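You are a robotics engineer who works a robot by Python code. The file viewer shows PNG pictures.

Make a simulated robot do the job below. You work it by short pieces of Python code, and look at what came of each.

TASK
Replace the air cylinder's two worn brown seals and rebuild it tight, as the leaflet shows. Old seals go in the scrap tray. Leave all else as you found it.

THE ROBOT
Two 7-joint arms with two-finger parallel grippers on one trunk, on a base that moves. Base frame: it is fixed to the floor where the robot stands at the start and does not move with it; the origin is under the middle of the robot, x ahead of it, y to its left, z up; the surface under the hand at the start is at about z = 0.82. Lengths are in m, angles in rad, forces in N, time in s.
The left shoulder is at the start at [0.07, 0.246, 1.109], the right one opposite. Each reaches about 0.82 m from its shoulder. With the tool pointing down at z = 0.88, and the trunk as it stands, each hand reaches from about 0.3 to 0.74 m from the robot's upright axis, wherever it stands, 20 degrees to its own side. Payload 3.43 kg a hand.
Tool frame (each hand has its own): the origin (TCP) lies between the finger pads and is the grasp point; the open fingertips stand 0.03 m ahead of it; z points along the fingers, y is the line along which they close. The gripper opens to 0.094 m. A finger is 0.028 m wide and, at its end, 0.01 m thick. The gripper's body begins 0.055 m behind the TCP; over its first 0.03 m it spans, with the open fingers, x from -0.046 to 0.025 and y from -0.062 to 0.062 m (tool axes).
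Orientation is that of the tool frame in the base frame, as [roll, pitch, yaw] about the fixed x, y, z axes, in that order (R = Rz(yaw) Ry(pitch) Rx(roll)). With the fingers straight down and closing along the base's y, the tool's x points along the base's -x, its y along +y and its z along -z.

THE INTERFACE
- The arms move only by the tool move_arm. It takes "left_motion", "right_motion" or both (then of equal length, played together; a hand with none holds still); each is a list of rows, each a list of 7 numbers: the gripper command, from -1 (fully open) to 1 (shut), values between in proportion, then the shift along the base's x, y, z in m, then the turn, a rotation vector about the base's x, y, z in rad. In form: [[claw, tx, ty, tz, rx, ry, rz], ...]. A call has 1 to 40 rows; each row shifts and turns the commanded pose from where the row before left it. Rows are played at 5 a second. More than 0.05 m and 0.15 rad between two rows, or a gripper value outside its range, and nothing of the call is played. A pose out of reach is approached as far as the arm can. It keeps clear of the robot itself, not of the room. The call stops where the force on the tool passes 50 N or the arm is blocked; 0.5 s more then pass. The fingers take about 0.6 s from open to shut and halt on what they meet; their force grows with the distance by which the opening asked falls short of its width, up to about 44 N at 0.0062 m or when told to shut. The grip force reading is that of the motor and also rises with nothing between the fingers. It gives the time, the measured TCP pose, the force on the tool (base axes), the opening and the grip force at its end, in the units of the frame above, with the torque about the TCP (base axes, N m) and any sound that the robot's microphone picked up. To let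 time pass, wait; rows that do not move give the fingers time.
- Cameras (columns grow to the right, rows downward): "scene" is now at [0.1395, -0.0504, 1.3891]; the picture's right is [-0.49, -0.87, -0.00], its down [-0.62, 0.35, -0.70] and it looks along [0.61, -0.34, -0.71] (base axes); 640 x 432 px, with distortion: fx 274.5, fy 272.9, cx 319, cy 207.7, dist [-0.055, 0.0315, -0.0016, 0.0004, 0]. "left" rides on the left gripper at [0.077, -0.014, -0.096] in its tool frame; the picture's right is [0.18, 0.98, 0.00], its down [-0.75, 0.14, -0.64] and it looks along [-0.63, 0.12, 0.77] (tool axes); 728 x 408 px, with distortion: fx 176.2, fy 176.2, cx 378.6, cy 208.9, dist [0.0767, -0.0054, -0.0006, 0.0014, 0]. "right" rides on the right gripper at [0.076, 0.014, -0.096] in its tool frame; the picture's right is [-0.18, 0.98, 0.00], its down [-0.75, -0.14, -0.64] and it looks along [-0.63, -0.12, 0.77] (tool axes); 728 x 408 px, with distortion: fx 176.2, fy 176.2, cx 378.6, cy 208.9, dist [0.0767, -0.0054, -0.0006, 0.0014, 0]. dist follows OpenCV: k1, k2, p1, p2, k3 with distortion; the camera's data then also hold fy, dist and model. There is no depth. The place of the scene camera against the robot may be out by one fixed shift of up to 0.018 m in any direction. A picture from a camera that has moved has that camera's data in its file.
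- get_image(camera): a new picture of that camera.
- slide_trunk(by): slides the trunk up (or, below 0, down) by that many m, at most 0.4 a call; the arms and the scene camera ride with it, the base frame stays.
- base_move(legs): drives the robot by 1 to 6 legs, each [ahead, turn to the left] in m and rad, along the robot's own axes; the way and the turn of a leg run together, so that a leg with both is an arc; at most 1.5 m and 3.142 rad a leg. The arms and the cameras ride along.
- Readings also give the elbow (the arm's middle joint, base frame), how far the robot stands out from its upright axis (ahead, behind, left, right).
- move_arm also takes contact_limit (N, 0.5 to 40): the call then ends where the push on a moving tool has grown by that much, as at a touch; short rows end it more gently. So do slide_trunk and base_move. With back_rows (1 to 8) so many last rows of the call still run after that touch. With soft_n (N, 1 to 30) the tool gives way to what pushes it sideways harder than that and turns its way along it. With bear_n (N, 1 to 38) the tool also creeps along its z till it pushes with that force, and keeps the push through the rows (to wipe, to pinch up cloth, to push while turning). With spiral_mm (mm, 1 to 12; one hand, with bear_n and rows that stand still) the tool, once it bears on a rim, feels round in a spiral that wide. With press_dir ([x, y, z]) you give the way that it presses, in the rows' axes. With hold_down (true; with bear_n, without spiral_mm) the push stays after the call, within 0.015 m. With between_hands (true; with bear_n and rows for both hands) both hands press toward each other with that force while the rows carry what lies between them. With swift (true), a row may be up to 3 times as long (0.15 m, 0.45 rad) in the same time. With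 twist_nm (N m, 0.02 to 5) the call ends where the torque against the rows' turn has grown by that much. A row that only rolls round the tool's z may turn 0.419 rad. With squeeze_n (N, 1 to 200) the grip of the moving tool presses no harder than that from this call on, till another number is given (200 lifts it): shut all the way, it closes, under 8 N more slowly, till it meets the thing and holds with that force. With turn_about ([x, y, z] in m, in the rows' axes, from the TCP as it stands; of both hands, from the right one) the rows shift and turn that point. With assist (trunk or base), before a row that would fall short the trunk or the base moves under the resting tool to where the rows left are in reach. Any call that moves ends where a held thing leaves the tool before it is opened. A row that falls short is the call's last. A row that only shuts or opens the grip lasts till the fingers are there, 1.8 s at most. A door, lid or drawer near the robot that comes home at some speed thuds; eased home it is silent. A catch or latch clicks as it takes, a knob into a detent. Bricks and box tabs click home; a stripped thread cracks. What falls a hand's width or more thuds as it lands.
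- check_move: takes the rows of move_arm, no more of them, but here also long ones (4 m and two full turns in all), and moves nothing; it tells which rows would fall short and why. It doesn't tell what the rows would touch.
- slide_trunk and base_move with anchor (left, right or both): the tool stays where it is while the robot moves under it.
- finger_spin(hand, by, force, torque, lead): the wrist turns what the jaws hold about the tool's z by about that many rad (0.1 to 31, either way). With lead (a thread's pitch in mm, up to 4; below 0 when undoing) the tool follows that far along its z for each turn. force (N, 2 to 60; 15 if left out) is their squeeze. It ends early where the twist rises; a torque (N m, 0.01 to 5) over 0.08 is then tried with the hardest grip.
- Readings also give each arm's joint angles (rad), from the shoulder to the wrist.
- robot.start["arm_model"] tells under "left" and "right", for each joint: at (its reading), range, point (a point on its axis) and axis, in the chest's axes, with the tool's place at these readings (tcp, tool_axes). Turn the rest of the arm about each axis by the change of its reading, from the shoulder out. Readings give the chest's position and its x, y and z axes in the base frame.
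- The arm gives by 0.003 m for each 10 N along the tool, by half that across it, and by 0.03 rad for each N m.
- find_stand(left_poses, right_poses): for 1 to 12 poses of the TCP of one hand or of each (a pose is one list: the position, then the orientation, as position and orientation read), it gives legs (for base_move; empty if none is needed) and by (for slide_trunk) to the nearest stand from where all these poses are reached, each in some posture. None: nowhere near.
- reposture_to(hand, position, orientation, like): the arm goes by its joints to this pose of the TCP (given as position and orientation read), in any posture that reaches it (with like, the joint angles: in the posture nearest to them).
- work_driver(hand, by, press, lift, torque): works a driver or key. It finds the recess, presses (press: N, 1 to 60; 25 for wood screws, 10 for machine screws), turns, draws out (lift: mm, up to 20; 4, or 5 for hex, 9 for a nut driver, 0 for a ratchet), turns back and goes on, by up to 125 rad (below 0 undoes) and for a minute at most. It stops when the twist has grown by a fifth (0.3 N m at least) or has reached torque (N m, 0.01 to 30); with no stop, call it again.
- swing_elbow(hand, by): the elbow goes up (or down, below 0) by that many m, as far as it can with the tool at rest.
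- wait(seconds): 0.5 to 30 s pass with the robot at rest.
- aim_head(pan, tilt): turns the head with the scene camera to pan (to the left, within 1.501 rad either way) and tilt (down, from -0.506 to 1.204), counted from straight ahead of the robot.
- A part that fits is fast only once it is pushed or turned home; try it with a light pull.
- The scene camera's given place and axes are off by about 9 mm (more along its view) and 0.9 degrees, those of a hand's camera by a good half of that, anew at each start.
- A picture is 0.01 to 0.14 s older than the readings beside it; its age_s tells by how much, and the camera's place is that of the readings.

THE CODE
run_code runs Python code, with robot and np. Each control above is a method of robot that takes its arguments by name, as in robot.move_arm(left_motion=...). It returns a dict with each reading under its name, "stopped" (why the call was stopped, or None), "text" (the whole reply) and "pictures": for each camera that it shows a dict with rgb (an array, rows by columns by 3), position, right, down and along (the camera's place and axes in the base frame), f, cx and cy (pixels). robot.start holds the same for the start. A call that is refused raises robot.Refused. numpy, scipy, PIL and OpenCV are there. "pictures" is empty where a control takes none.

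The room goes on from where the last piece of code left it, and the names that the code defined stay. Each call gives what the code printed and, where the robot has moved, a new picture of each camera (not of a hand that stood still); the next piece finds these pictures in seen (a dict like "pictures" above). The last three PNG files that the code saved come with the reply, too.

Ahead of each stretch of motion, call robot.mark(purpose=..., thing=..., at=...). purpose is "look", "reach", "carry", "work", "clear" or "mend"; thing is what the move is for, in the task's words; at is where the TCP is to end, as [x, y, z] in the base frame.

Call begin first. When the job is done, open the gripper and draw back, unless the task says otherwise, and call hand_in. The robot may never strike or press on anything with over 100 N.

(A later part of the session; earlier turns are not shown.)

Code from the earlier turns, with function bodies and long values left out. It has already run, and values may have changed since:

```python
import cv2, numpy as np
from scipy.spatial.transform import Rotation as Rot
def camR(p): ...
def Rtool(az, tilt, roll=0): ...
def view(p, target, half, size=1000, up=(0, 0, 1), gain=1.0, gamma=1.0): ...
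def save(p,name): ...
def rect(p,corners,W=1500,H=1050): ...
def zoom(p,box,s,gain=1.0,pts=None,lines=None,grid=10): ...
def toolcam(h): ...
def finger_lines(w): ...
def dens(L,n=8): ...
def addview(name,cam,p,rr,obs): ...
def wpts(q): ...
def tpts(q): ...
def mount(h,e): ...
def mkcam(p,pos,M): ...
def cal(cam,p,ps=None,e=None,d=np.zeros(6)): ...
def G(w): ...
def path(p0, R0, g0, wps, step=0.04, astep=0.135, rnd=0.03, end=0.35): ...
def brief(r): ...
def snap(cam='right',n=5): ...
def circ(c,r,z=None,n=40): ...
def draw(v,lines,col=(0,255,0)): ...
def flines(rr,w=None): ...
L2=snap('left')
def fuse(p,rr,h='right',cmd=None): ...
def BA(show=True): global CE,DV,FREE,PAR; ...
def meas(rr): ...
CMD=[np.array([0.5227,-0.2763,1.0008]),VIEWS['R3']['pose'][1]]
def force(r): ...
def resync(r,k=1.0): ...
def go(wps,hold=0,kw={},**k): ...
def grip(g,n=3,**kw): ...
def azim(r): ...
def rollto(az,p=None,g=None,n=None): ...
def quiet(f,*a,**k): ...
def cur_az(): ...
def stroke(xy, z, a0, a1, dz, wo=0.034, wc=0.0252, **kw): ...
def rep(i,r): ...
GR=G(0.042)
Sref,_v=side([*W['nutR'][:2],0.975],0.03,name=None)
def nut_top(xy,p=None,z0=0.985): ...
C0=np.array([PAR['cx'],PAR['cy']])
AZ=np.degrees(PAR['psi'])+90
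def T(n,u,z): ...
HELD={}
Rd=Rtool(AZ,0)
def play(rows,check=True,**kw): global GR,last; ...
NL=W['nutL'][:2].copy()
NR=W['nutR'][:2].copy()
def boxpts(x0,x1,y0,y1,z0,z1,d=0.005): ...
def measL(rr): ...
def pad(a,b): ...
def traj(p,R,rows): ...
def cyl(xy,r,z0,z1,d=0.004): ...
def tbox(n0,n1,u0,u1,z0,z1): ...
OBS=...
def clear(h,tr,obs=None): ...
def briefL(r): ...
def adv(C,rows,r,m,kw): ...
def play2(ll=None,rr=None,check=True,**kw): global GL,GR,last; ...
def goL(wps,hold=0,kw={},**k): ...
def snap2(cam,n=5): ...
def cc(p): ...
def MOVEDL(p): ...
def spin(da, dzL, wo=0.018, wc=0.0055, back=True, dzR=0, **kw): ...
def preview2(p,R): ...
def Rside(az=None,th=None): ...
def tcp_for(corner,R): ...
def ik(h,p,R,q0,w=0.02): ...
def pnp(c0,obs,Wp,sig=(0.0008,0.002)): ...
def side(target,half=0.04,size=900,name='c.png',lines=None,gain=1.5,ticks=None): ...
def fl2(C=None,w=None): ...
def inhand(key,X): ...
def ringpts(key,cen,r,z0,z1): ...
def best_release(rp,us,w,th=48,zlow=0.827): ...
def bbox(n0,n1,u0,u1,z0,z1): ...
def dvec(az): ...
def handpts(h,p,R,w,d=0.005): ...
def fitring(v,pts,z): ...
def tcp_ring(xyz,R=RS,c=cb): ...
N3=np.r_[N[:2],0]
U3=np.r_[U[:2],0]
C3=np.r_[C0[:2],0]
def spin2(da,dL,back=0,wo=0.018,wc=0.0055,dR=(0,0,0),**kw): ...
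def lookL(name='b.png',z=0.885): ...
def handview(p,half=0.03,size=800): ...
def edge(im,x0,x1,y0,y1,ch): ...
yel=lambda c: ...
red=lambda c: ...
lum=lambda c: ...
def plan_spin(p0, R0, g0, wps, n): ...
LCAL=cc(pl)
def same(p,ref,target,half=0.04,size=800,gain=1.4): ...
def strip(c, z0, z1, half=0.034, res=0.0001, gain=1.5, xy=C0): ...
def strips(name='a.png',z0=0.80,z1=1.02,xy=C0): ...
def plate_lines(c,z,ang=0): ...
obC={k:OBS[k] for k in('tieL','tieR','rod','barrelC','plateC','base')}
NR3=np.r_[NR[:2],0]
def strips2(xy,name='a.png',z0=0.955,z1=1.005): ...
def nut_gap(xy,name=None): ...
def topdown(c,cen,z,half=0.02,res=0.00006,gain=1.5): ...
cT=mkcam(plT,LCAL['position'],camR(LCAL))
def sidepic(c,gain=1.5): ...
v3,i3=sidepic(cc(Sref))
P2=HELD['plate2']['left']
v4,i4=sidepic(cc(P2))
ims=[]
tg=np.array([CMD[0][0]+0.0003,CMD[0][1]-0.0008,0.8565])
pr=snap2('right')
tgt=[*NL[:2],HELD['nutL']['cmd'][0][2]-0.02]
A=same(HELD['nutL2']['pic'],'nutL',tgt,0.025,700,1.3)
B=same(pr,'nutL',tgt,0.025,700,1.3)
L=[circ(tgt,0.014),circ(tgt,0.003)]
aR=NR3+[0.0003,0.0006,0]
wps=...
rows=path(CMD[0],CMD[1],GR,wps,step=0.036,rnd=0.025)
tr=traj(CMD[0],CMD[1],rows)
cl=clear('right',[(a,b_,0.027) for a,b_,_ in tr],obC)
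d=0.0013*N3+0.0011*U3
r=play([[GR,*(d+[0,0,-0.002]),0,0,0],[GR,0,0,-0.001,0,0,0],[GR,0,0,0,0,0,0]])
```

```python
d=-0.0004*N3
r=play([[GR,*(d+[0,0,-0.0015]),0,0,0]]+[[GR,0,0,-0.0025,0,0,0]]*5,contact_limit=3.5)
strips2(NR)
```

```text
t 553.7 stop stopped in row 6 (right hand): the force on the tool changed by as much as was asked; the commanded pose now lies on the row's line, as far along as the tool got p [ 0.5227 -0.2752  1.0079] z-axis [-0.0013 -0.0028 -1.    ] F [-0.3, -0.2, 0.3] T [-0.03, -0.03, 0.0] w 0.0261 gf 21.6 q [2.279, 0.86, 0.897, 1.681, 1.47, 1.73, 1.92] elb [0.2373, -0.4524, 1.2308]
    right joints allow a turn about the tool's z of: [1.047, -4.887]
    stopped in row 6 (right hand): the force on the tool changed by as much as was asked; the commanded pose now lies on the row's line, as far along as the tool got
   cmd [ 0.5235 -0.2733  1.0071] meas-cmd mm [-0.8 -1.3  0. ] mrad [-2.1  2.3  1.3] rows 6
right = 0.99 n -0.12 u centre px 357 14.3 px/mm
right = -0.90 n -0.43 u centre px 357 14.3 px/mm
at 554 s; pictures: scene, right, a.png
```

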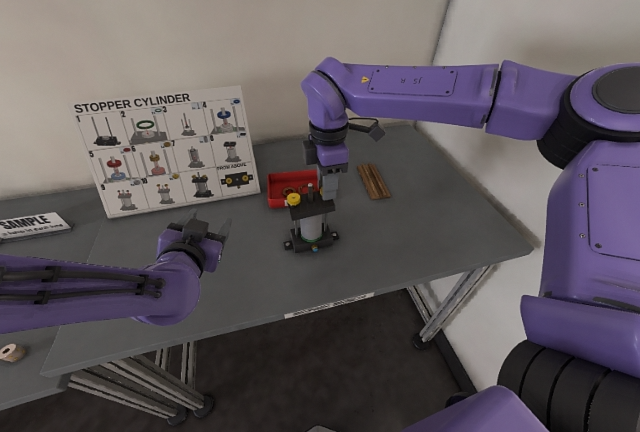

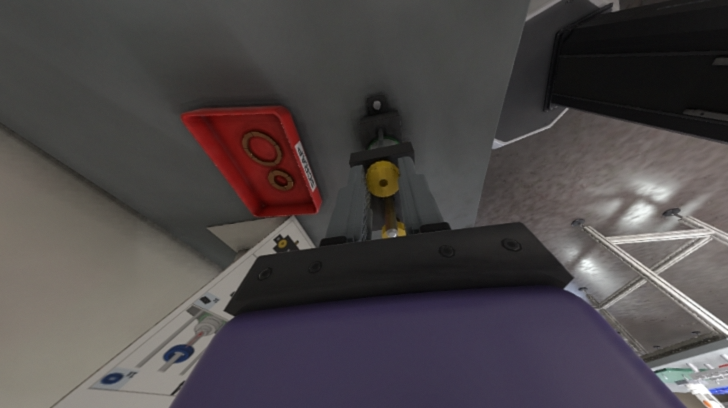

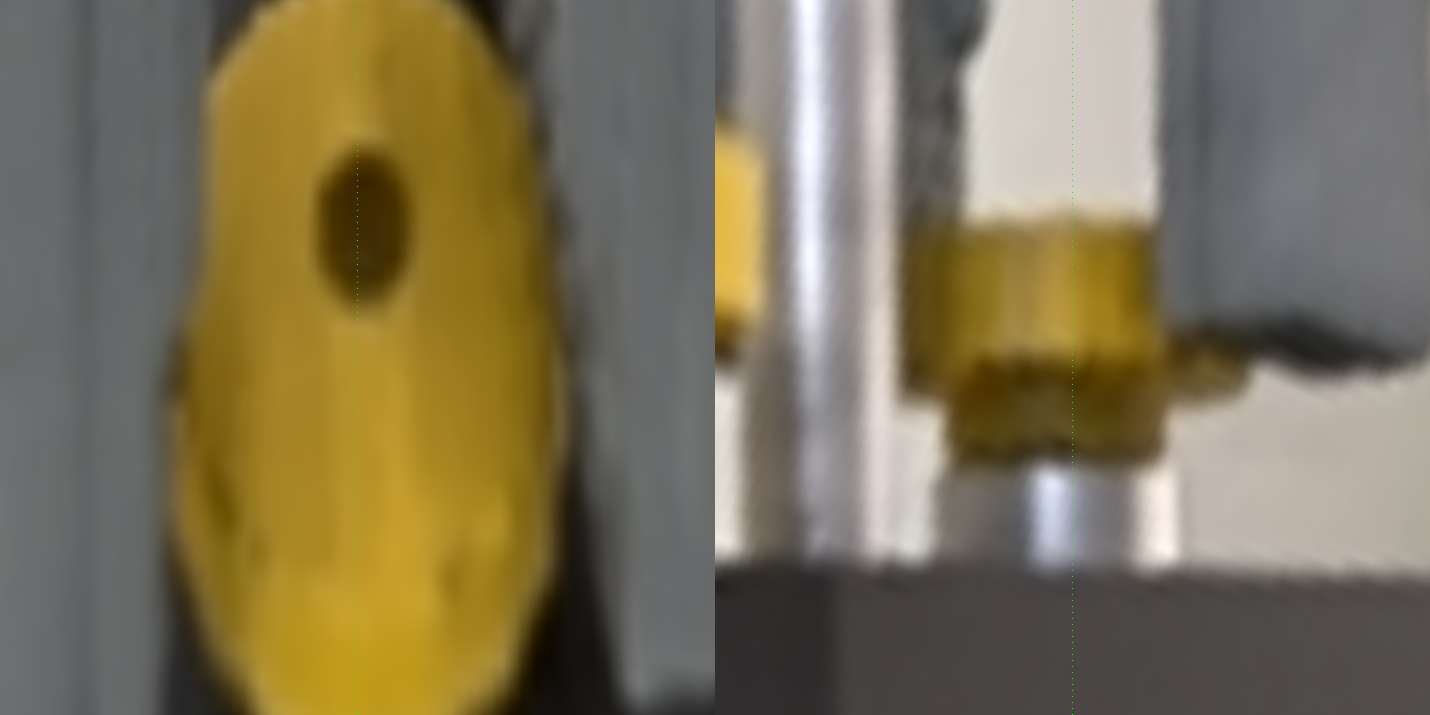

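```python
xyR=CMD[0][:2].copy()
def plate_z(p=None,name=None):
    p=p or snap('left',8); c=mkcam(p,LCAL['position'],camR(LCAL)); out=[]
    for (a,b_,s0,s1) in((-1,-1,-0.004,-0.002),(1,1,0.002,0.004)):
        xy=C3+a*0.0277*N3+b_*0.047*U3
        im,s,zz,rt=strip(c,0.932,0.972,half=0.006,res=0.00005,gain=1.0,xy=xy)
        y=im[:,(s>s0)&(s<s1)].mean((1,2)); g=np.gradient(y); m=len(zz)//2
        def cen(w,z): w=np.maximum(w-0.3*w.max(),0); return (w*z).sum()/w.sum()
        out.append((cen(-g[:m],zz[:m])+cen(g[m:],zz[m:]))/2)
    if name: save(view(c,[*C0[:2],0.965],0.06,1000,gain=1.5),name)
    return round(out[0],5),round(out[1],5),'R-L mm %.2f'%((out[0]-out[1])*1000)
print(plate_z())
robot.mark(purpose='mend',thing='thumb nut',at=[*NL[:2].tolist(),1.001])
xyL=np.array([0.5398,-0.2040]); zL=1.001
rows=[[G(0.041),0,0,0,0,0,0]]*2+path(CMD[0],CMD[1],G(0.041),[(np.r_[xyL,zL],Rd,None)],step=0.025)
cl=clear('right',traj(CMD[0],CMD[1],rows)[1:],obC); print(cl); assert min(cl.values())>0.004
r=play(rows)
r=stroke(xyL,zL,AZ-47,AZ+48,0.000264,wo=0.036,wc=0.0); zL+=0.000264; rep(0,r); print(plate_z())
r=stroke(xyL,zL,AZ-47,AZ+48,0.000264,wo=0.034,wc=0.023); zL+=0.000264; rep(1,r); print(plate_z(name='a.png'))
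```

```text
(np.float64(0.95547), np.float64(0.94911), 'R-L mm 6.36')
{'table': 0.151, 'tieL': 0.0174, 'tieR': 0.0166, 'rod': 0.0149, 'barrelC': 0.0311, 'plateC': 0.013, 'base': 0.1215, 'nutLC': 0.0064}
t 555.8 stop None p [ 0.5388 -0.2053  1.0027] z-axis [-0.0028 -0.0045 -1.    ] F [-0.3, -0.5, -0.3] T [0.0, 0.02, 0.02] w 0.0409 gf 0.1 q [2.183, 0.681, 0.981, 1.604, 1.524, 1.684, 2.046] elb [0.2754, -0.4101, 1.2327]
    right joints allow a turn about the tool's z of: [0.873, -5.061]
   cmd [ 0.5398 -0.204   1.001 ] meas-cmd mm [-0.7 -1.   0.6] mrad [-3.6  2.7 -0.4] rows 7
0 t 559.0 None p [ 0.5398 -0.2045  1.0015] az 124 F [1.5, 2.2, -0.9] T [0.05, -0.01, -0.05] w 0.0263 gf 44.1 []
(np.float64(0.9518), np.float64(0.9498), 'R-L mm 1.99')
1 t 562.6 None p [ 0.5387 -0.2037  1.0038] az 124 F [0.3, -0.1, 0.8] T [-0.03, 0.02, -0.05] w 0.0262 gf 21.3 []
(np.float64(0.95033), np.float64(0.95018), 'R-L mm 0.15')
at 563 s; pictures: scene, right, a.png
```

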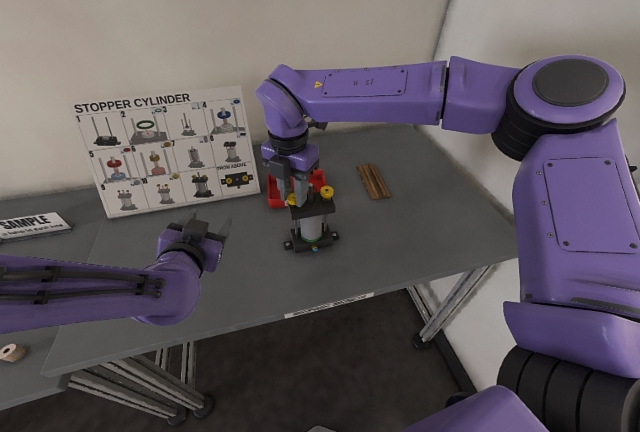

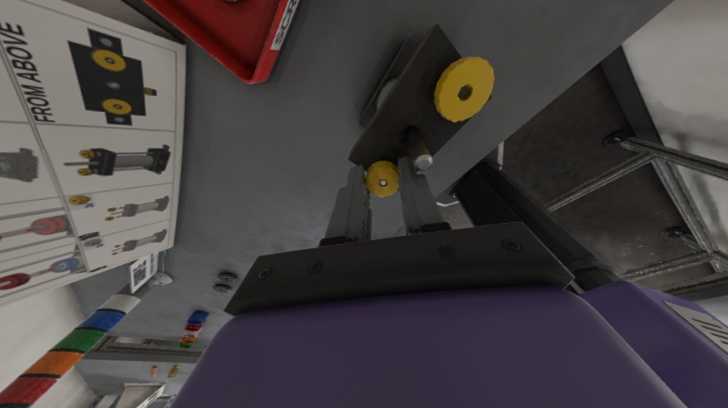

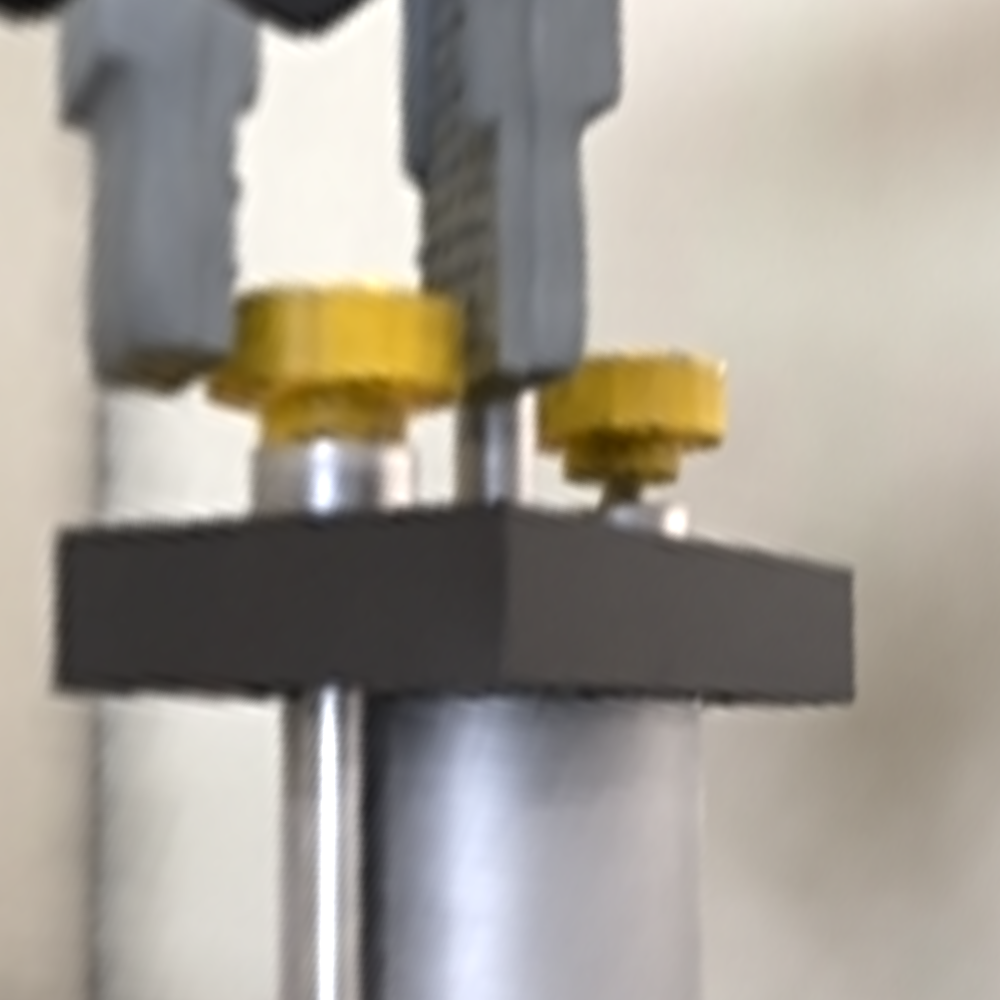

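```python
OBS['nutRC']=np.vstack([circ(NR3,r_,z_) for r_ in(0.007,0.014) for z_ in(0.975,0.981,0.9865)]); obC['nutRC']=OBS['nutRC']
xyR=np.array([0.5229,-0.2737]); zR=1.0055
robot.mark(purpose='reach',thing='thumb nut',at=[*xyR.tolist(),zR])
dA=np.radians(AZ-cur_az())
rows=[[G(0.036),0,0,0,0,0,0],[G(0.038),0,0,0,0,0,dA/2],[G(0.041),0,0,0,0,0,dA/2]]
rows+=path(CMD[0],Rot.from_rotvec([0,0,dA])*CMD[1],G(0.041),[(np.r_[xyR,zR],Rd,None)],step=0.025)
cl=clear('right',traj(CMD[0],CMD[1],rows),obC); print(cl); assert min(cl.values())>0.003
r=play(rows)
robot.mark(purpose='work',thing='thumb nut',at=[*xyR.tolist(),1.001])
print(nut_gap(NR))
r=stroke(xyR,zR,AZ+48,AZ-47,-0.0008,wo=0.036,wc=0.024); zR-=0.0005; rep(1,r); print(nut_gap(NR))
for i in range(2,5):
    r=stroke(xyR,zR,AZ+48,AZ-47,-0.000264,wo=0.034,wc=0.024); zR-=0.000264; rep(i,r); print(nut_gap(NR,'a.png'))
    if r['stopped'] or abs(r['right_wrist_torque'][2])>0.12: break
```

```text
{'table': 0.1515, 'tieL': 0.014, 'tieR': 0.0171, 'rod': 0.0045, 'barrelC': 0.031, 'plateC': 0.0135, 'base': 0.122, 'nutLC': 0.0031, 'nutRC': 0.006}
t 564.8 stop None p [ 0.5229 -0.2735  1.0077] z-axis [ 0.0013  0.0028 -1.    ] F [-0.2, -0.2, -0.4] T [0.02, 0.0, -0.01] w 0.0415 gf 0.1 q [2.269, 0.864, 0.909, 1.681, 1.463, 1.731, 1.922] elb [0.2379, -0.4509, 1.2281]
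    right joints allow a turn about the tool's z of: [1.047, -4.887]
   cmd [ 0.5229 -0.2737  1.0055] meas-cmd mm [-0.6  0.4  1.8] mrad [ 2.1 -0.2  2.1] rows 8
(0.9709, 0.9887)
1 t 568.4 None p [ 0.5224 -0.2744  1.0067] az 29 F [-2.2, 1.9, 1.2] T [-0.01, 0.05, 0.05] w 0.0266 gf 20.2 []
(0.9692, 0.9799)
2 t 571.8 None p [ 0.523  -0.2751  1.0072] az 29 F [-0.5, 0.0, 0.2] T [0.02, 0.04, 0.05] w 0.0261 gf 13.3 []
(0.9692, 0.9804)
3 t 575.4 None p [ 0.5222 -0.2739  1.0059] az 29 F [-0.4, 0.4, 0.2] T [-0.01, -0.02, 0.03] w 0.0272 gf 20.9 []
(0.9687, 0.9787)
4 t 579.0 None p [ 0.5225 -0.2743  1.0044] az 29 F [-0.2, 1.1, 0.0] T [0.07, 0.12, 0.03] w 0.0267 gf 17.3 []
(0.9685, 0.9788)
at 579 s; pictures: scene, right, a.png
```

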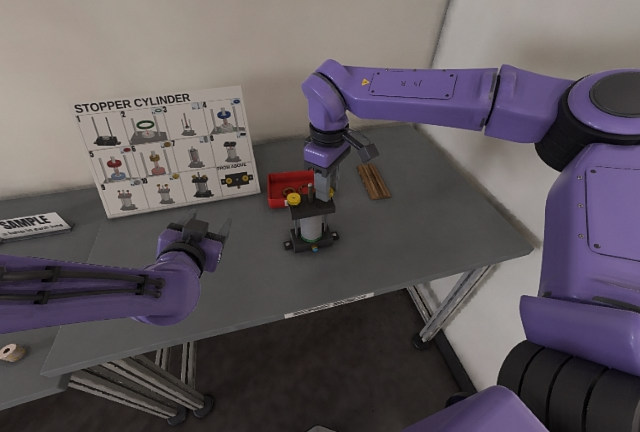

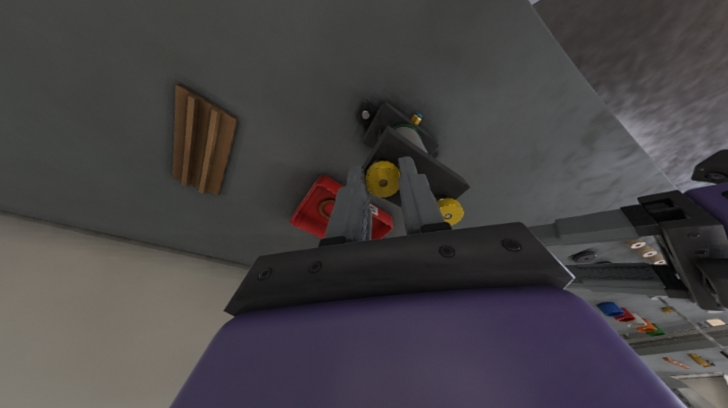

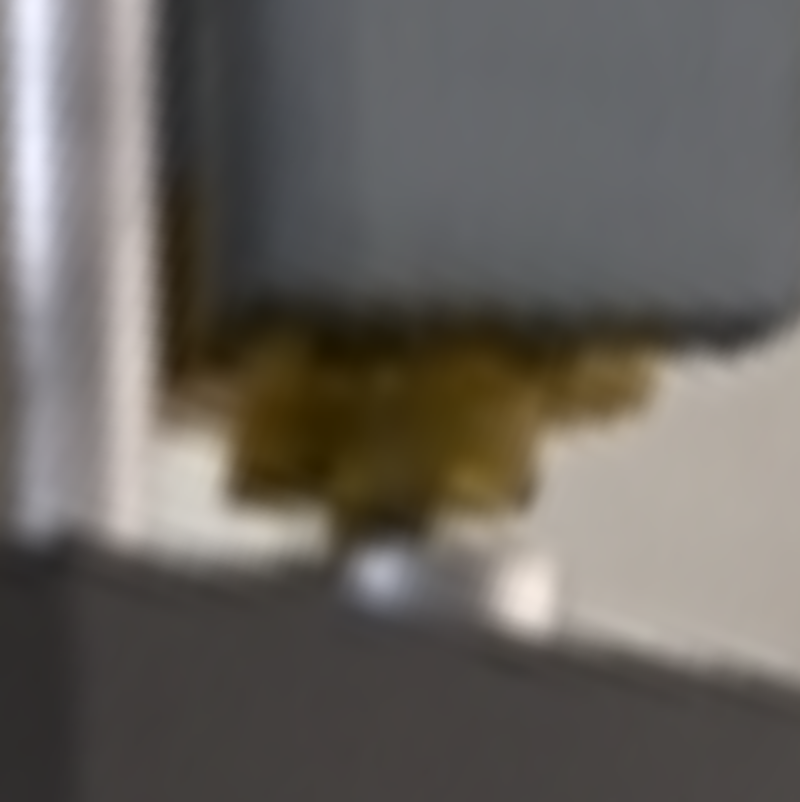

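```python
for i in range(5,19):
    r=stroke(xyR,zR,AZ+48,AZ-47,-0.000264,wo=0.034,wc=0.024,**({'twist_nm':0.15} if i>=14 else {})); zR-=0.000264; rep(i,r)
    if i>=13:
        pz=plate_z(name='a.png'); print(pz)
        if pz[0]-pz[1]<-0.0008: break
    if r['stopped'] or abs(r['right_wrist_torque'][2])>0.12: break
print(nut_gap(NR,'b.png'))
```

```text
5 t 583.1 None p [ 0.5226 -0.2739  1.0049] az 29 F [-0.5, 1.5, -1.9] T [0.07, 0.02, -0.01] w 0.0264 gf 16.8 []
6 t 587.2 None p [ 0.5218 -0.2752  1.0056] az 29 F [-0.6, 0.0, 1.0] T [0.02, 0.03, -0.01] w 0.0269 gf 21.0 []
7 t 590.9 None p [ 0.5217 -0.2746  1.0047] az 29 F [-0.9, 1.0, -0.5] T [-0.07, -0.11, 0.03] w 0.0264 gf 15.0 []
8 t 594.5 None p [ 0.5212 -0.275   1.0043] az 29 F [-0.4, 1.0, 0.1] T [0.01, 0.0, 0.03] w 0.027 gf 21.2 []
9 t 598.1 None p [ 0.5212 -0.275   1.0049] az 29 F [-3.2, -1.6, 2.3] T [-0.03, 0.04, 0.02] w 0.0271 gf 21.0 []
10 t 602.1 None p [ 0.5215 -0.2742  1.0035] az 29 F [-0.7, 0.5, 1.5] T [-0.03, 0.0, 0.06] w 0.0259 gf 13.1 []
11 t 605.3 None p [ 0.5224 -0.275   1.0022] az 29 F [-2.7, 1.1, -0.9] T [-0.05, -0.01, 0.05] w 0.0265 gf 20.2 []
12 t 608.9 None p [ 0.5226 -0.275   1.0022] az 29 F [-1.2, 1.2, 0.2] T [0.01, -0.01, 0.05] w 0.0267 gf 21.1 []
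13 t 612.5 None p [ 0.5227 -0.2749  1.0019] az 29 F [-1.7, 0.1, 0.5] T [0.13, 0.11, 0.02] w 0.0261 gf 16.9 []
(np.float64(0.95025), np.float64(0.94997), 'R-L mm 0.28')
14 t 616.1 None p [ 0.5221 -0.2741  1.0015] az 29 F [-0.2, 0.7, 0.1] T [0.0, 0.02, 0.04] w 0.0268 gf 20.4 []
(np.float64(0.95027), np.float64(0.95003), 'R-L mm 0.24')
15 t 619.9 None p [ 0.522  -0.2753  1.0004] az 29 F [-2.1, -1.2, 0.0] T [-0.03, 0.03, 0.04] w 0.0265 gf 16.2 []
(np.float64(0.95018), np.float64(0.94999), 'R-L mm 0.19')
16 t 623.4 stopped in row 11 (right hand): the torque grew by the amount asked; the commanded pose is now the measured one p [ 0.523  -0.2729  1.0003] az 74 F [-0.5, 0.3, 0.2] T [0.01, 0.05, -0.09] w 0.0273 gf 22.8 []
(np.float64(0.95006), np.float64(0.95011), 'R-L mm -0.05')
(0.9679, 0.9843)
at 623 s; pictures: scene, right, a.png, b.png
```

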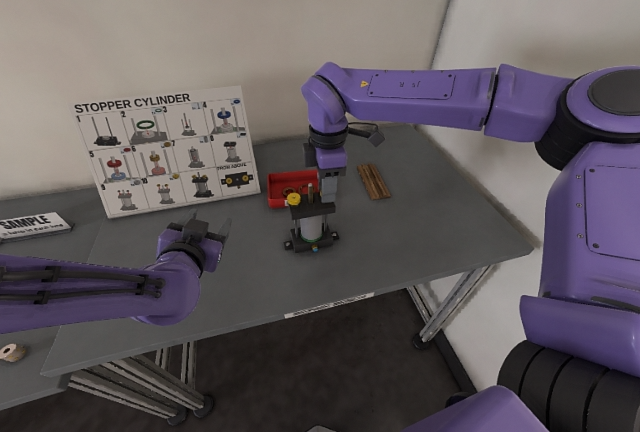

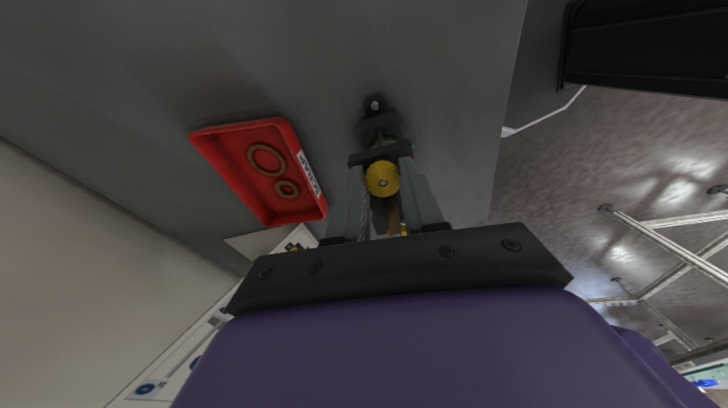

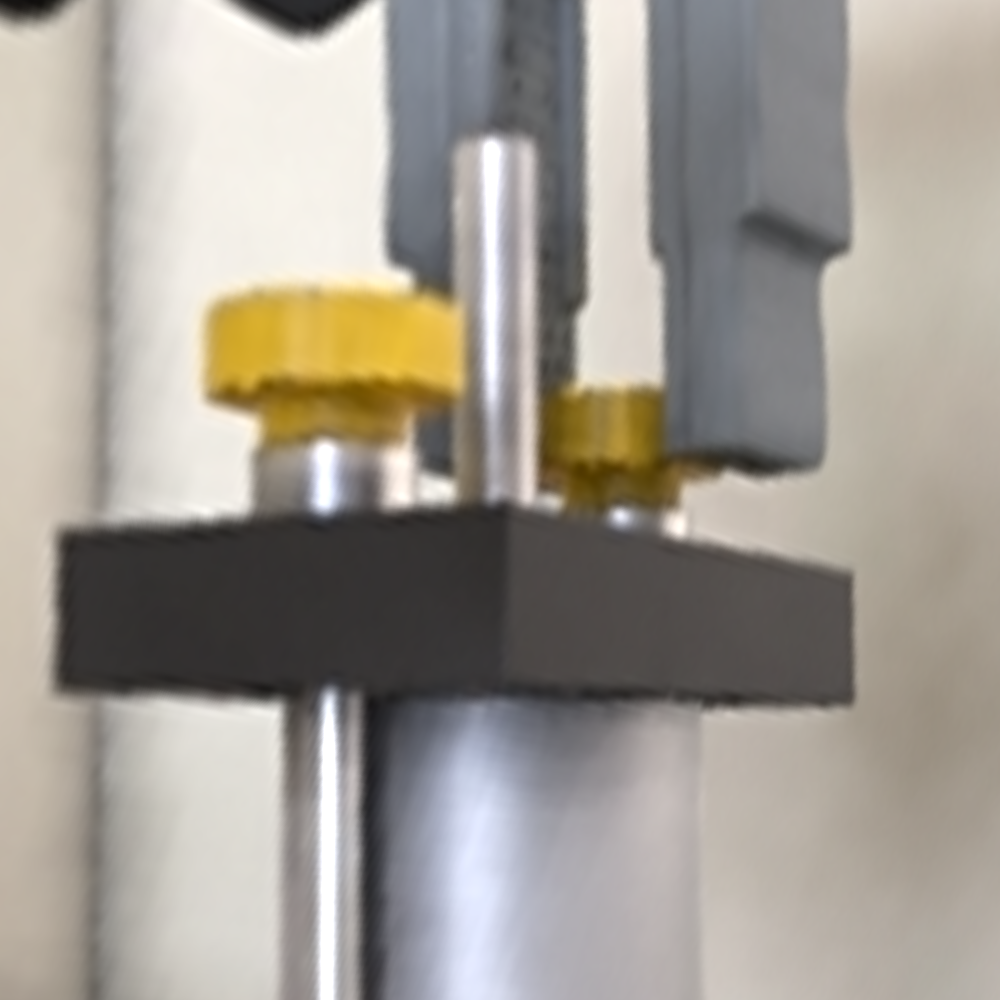

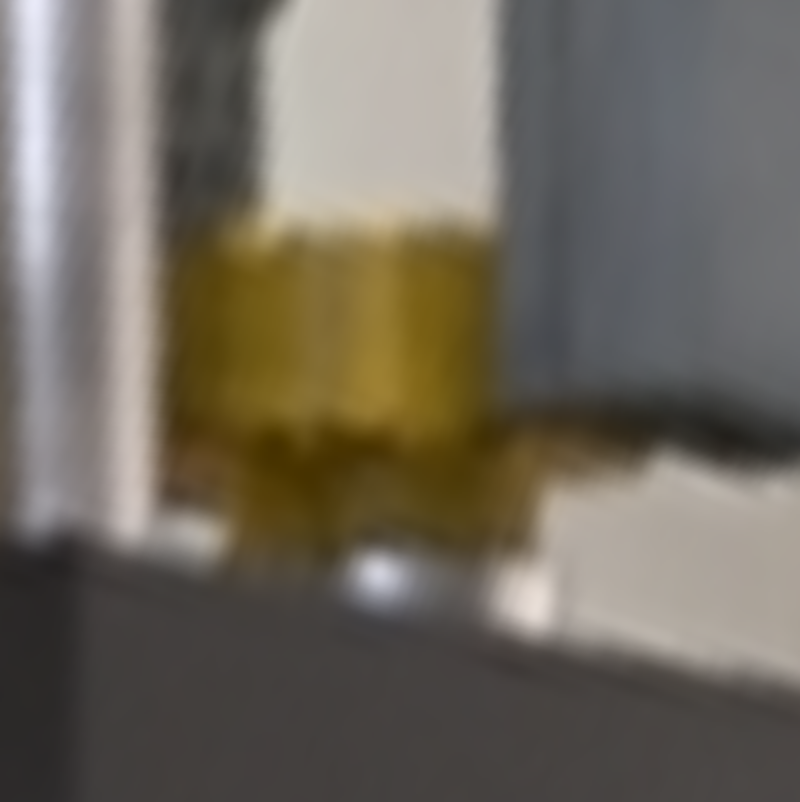

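```python
r=quiet(play,[[1.0,0,0,0,0,0,0]]+[[1.0,0,0,0,0,0,-0.075]]*5,check=False); rep(0,r); print(plate_z())
t0=r['right_wrist_torque'][2]
r=quiet(play,[[1.0,0,0,0,0,0,-0.075]]*4,check=False); rep(1,r); print(plate_z(name='a.png'))
```

```text
0 t 625.0 None p [ 0.5232 -0.2731  1.0002] az 54 F [0.4, -0.5, 3.0] T [0.01, 0.11, 0.3] w 0.0268 gf 42.8 []
(np.float64(0.95003), np.float64(0.94999), 'R-L mm 0.03')
1 t 626.3 None p [ 0.5232 -0.2733  1.0001] az 36 F [0.1, -0.6, 0.4] T [0.01, -0.02, 0.19] w 0.0256 gf 38.5 []
(np.float64(0.9501), np.float64(0.95018), 'R-L mm -0.08')
at 626 s; pictures: scene, right, a.png
```

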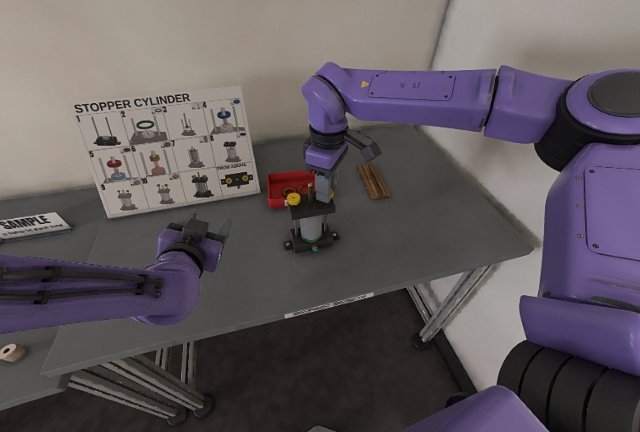

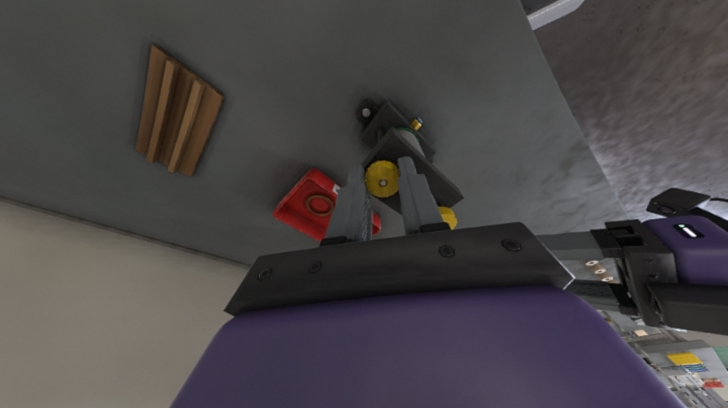

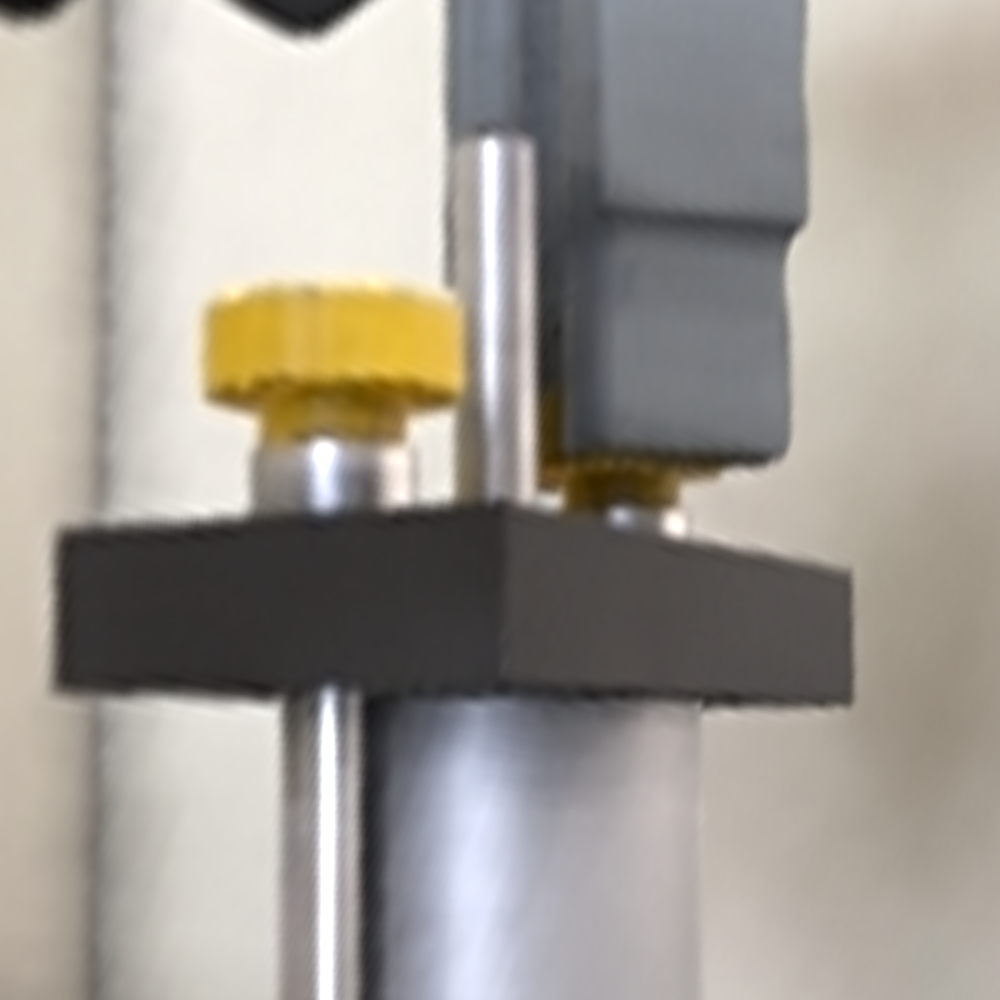

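```python
OBS['nutRC']=np.vstack([circ(NR3,r_,z_) for r_ in(0.007,0.014) for z_ in(0.972,0.977,0.9825)]); obC['nutRC']=OBS['nutRC']
def hop(xy,z):
    dA=np.radians(AZ-cur_az())
    rows=[[G(0.036),0,0,0,0,0,0],[G(0.038),0,0,0,0,0,dA/2],[G(0.041),0,0,0,0,0,dA/2]]
    rows+=path(CMD[0],Rot.from_rotvec([0,0,dA])*CMD[1],G(0.041),[(np.r_[xy,z],Rd,None)],step=0.025)
    dB=np.radians(48); rows+=[[G(0.038),0,0,0,0,0,dB/3]]+[[G(0.035),0,0,0,0,0,dB/3]]*2+[[G(0.035),0,0,0,0,0,0]]
    cl=clear('right',traj(CMD[0],CMD[1],rows),obC); print(cl); assert min(cl.values())>0.0025
    return play(rows)
xyL=np.array([0.5392,-0.2046])
robot.mark(purpose='reach',thing='thumb nut',at=[*xyL.tolist(),1.001])
r=hop(xyL,1.001)
robot.mark(purpose='work',thing='thumb nut',at=[*xyL.tolist(),1.001])
r=quiet(play,[[1.0,0,0,0,0,0,0]]+[[1.0,0,0,-0.00002,0,0,-0.14]]*7,check=False); rep(0,r); print(plate_z())
r=quiet(play,[[1.0,0,0,0,0,0,-0.08]]*4,check=False); rep(1,r); print(plate_z(name='a.png'))
```

```text
{'table': 0.1502, 'tieL': 0.0143, 'tieR': 0.014, 'rod': 0.0042, 'barrelC': 0.0299, 'plateC': 0.0122, 'base': 0.1207, 'nutLC': 0.0035, 'nutRC': 0.0032}
t 629.2 stop None p [ 0.539  -0.2073  1.0013] z-axis [-0.0004 -0.0039 -1.    ] F [-0.2, -0.9, -0.2] T [0.02, 0.0, -0.04] w 0.0348 gf 0.1 q [2.19, 0.679, 0.972, 1.6, 1.531, 1.679, 1.192] elb [0.2769, -0.4064, 1.2347]
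    right joints allow a turn about the tool's z of: [1.745, -4.189]
   cmd [ 0.5392 -0.2046  1.001 ] meas-cmd mm [ 0.3 -2.3  0.6] mrad [-3.4  0.2 13.1] rows 12
0 t 631.6 None p [ 0.5384 -0.207   1.0016] az 69 F [-0.7, -2.9, 1.2] T [0.18, 0.13, 0.25] w 0.0258 gf 43.5 []
(np.float64(0.95034), np.float64(0.95025), 'R-L mm 0.09')
1 t 632.9 None p [ 0.5384 -0.2067  1.0017] az 51 F [-0.8, -0.1, 0.8] T [0.15, 0.17, 0.25] w 0.0258 gf 44.2 []
(np.float64(0.9502), np.float64(0.95005), 'R-L mm 0.15')
at 633 s; pictures: scene, right, a.png
```

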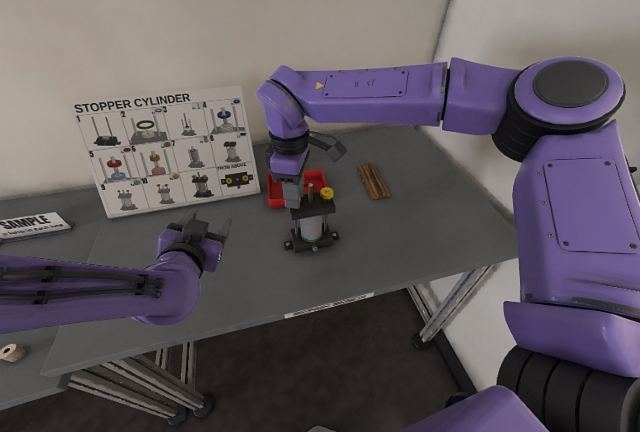

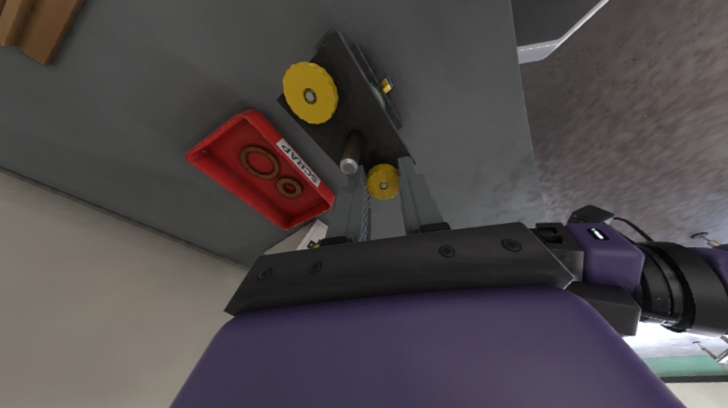

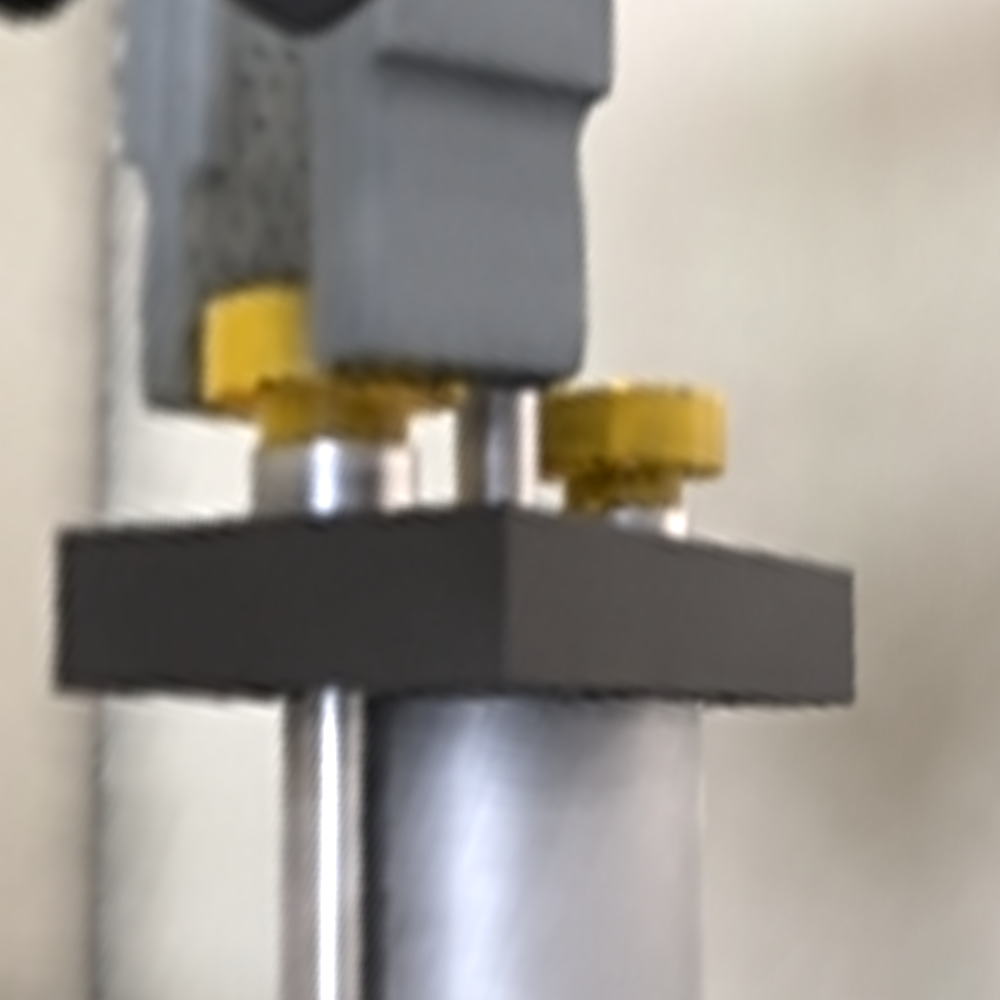

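```python
def nutpic(xy):
    plx=snap('left',12); c=mkcam(plx,LCAL['position'],camR(LCAL)); return strip(c,0.962,0.99,half=0.018,res=0.00005,gain=1.5,xy=xy)[0].astype(np.uint8)
a=nutpic(NL); pa=snap2('right',12)
r=quiet(play,[[1.0,0,0,0,0,0,-0.05]]*4,check=False); rep(2,r); print(plate_z())
b_=nutpic(NL); pb_=snap2('right',12)
save(np.hstack([a,b_]),'a.png')
save(np.hstack([topdown(cc(pa),NL,0.9825),topdown(cc(pb_),NL,0.9825)]),'b.png')
```

```text
2 t 634.1 None p [ 0.5381 -0.2064  1.0016] az 40 F [-2.9, 0.2, -0.1] T [0.18, 0.13, 0.3] w 0.0258 gf 43.9 []
(np.float64(0.94983), np.float64(0.94956), 'R-L mm 0.27')
at 634 s; pictures: scene, right, a.png, b.png
```

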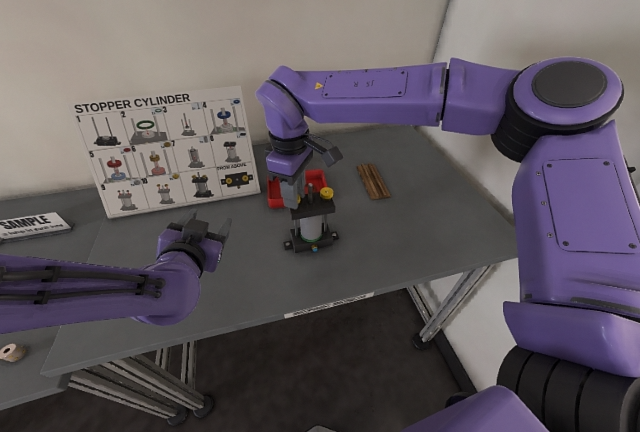

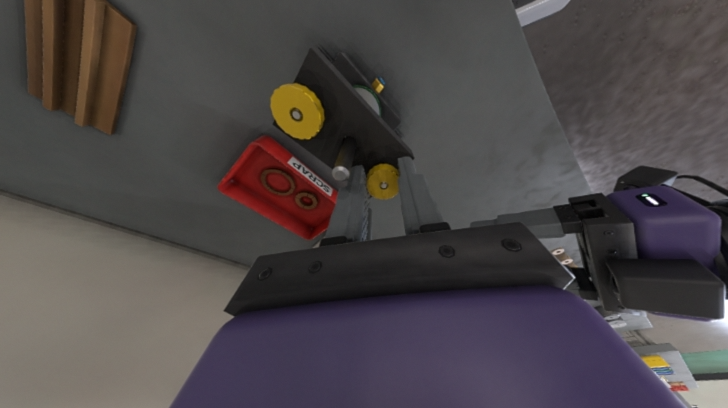

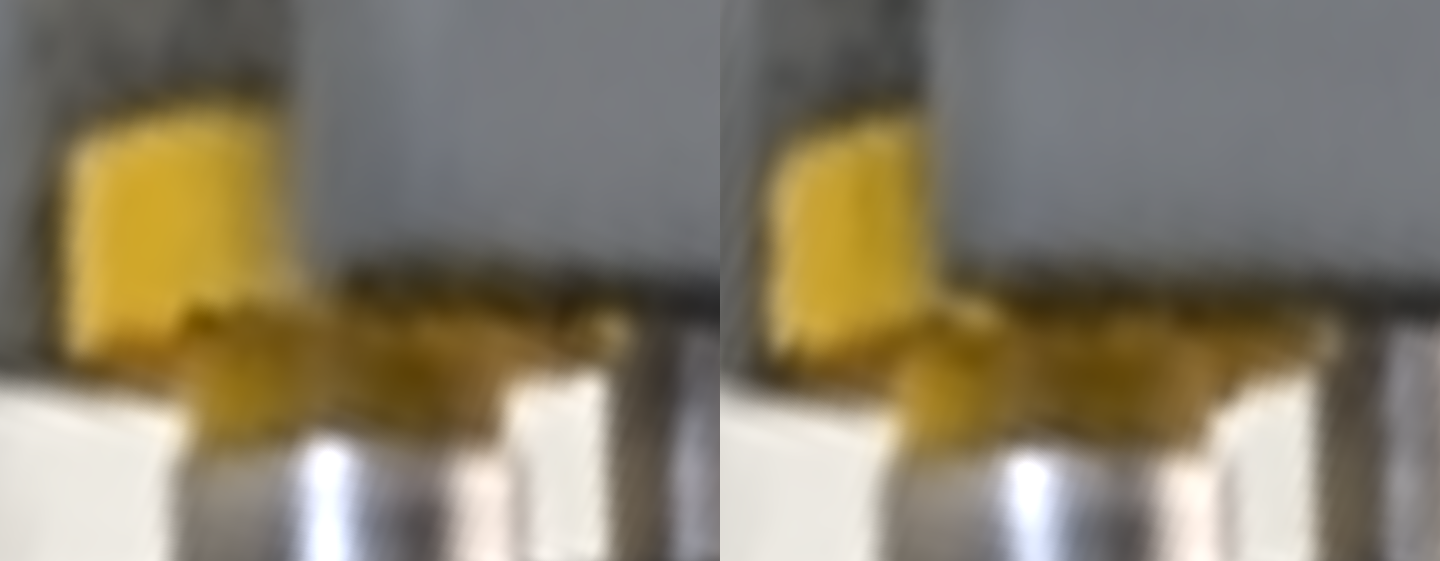

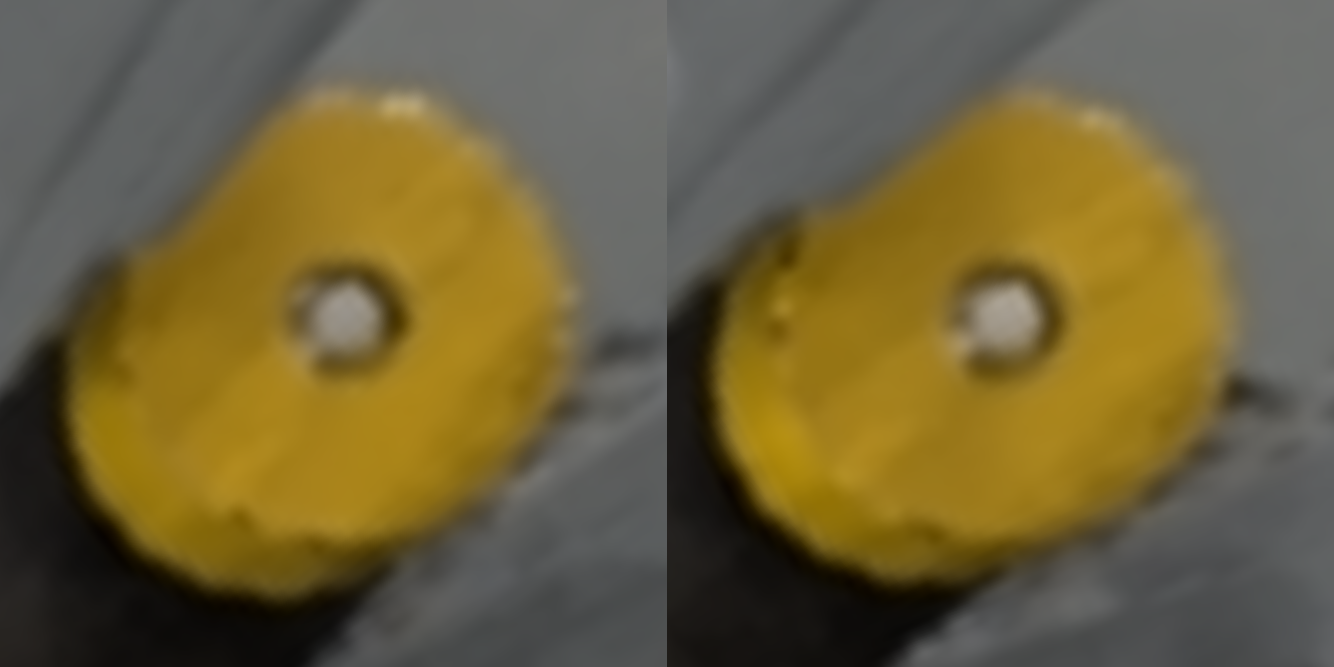

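```python
print(cur_az())
dA=np.pi/4
dp=np.array([0.0004,0.0012,0])
rows=[[G(0.034),0,0,0,0,0,0]]+[[G(0.034),*(dp/2),0,0,dA/2]]*2+[[G(0.034),0,0,0,0,0,0],[1.0,0,0,0,0,0,0]]+[[1.0,0,0,0,0,0,-0.08]]*4
r=quiet(play,rows,check=False); rep(0,r); print(plate_z())
for i in range(3):
    if r['right_wrist_torque'][2]>0.43 or cur_az()<AZ-47+13: break
    r=quiet(play,[[1.0,0,0,0,0,0,-0.07]]*3,check=False); rep(i+1,r); print(plate_z(name='a.png'))
```

```text
38.076619337899906
0 t 637.2 None p [ 0.5391 -0.2041  1.0015] az 66 F [-1.6, -1.8, 0.4] T [-0.08, 0.13, 0.47] w 0.0258 gf 43.5 []
(np.float64(0.95016), np.float64(0.94995), 'R-L mm 0.21')
at 637 s; pictures: scene, right
```

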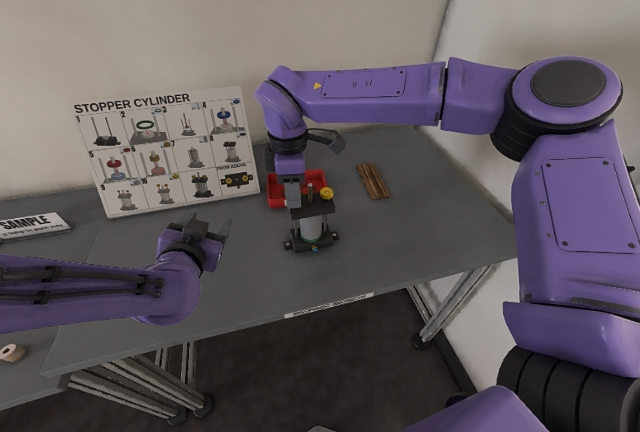

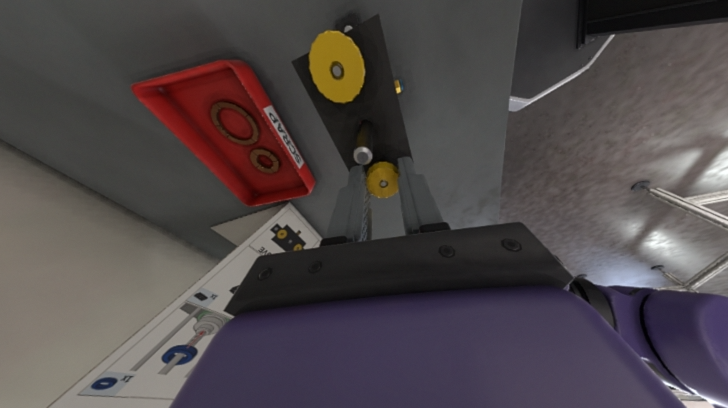

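```python
xyR=np.array([0.5229,-0.2732])
robot.mark(purpose='reach',thing='thumb nut',at=[*xyR.tolist(),1.001])
dA=np.radians(AZ-cur_az())
rows=[[G(0.037),0,0,0,0,0,0],[G(0.041),0,0,0,0,0,dA]]
rows+=path(CMD[0],Rot.from_rotvec([0,0,dA])*CMD[1],G(0.041),[(np.r_[xyR,1.001]+0.015*U3,Rd,None),(np.r_[xyR,1.001],Rtool(80,0),G(0.036))],step=0.025)+[[G(0.036),0,0,0,0,0,0]]
cl=clear('right',traj(CMD[0],CMD[1],rows),obC); print(cl); assert min(cl.values())>0.0025
r=play(rows)
robot.mark(purpose='work',thing='thumb nut',at=[*xyR.tolist(),1.001])
r=quiet(play,[[1.0,0,0,0,0,0,0]]+[[1.0,0,0,0,0,0,-0.07]]*4,check=False); rep(0,r); print(plate_z())
for i in range(3):
    if r['right_wrist_torque'][2]>0.42 or cur_az()<AZ-47+11: break
    r=quiet(play,[[1.0,0,0,0,0,0,-0.06]]*3,check=False); rep(i+1,r); print(plate_z())
print(plate_z(name='a.png'))
```

```text
{'table': 0.1509, 'tieL': 0.0151, 'tieR': 0.0146, 'rod': 0.0153, 'barrelC': 0.0304, 'plateC': 0.0129, 'base': 0.1214, 'nutLC': 0.0041, 'nutRC': 0.0036}
t 639.4 stop None p [ 0.5231 -0.2755  1.0022] z-axis [ 0.0007  0.0009 -1.    ] F [0.1, -1.0, 0.3] T [0.02, 0.01, -0.07] w 0.0357 gf 0.1 q [2.269, 0.869, 0.899, 1.688, 1.464, 1.716, 1.852] elb [0.2402, -0.4536, 1.2281]
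    right joints allow a turn about the tool's z of: [1.222, -4.712]
   cmd [ 0.5229 -0.2732  1.001 ] meas-cmd mm [ 0.  -2.1  1.2] mrad [ 0.9 -0.9  8.5] rows 8
0 t 641.1 None p [ 0.5215 -0.274   1.0012] az 66 F [-0.3, 0.1, 0.1] T [-0.07, -0.07, 0.52] w 0.0258 gf 43.5 []
(np.float64(0.95025), np.float64(0.95005), 'R-L mm 0.21')
(np.float64(0.95026), np.float64(0.95004), 'R-L mm 0.21')
at 641 s; pictures: scene, right, a.png
```

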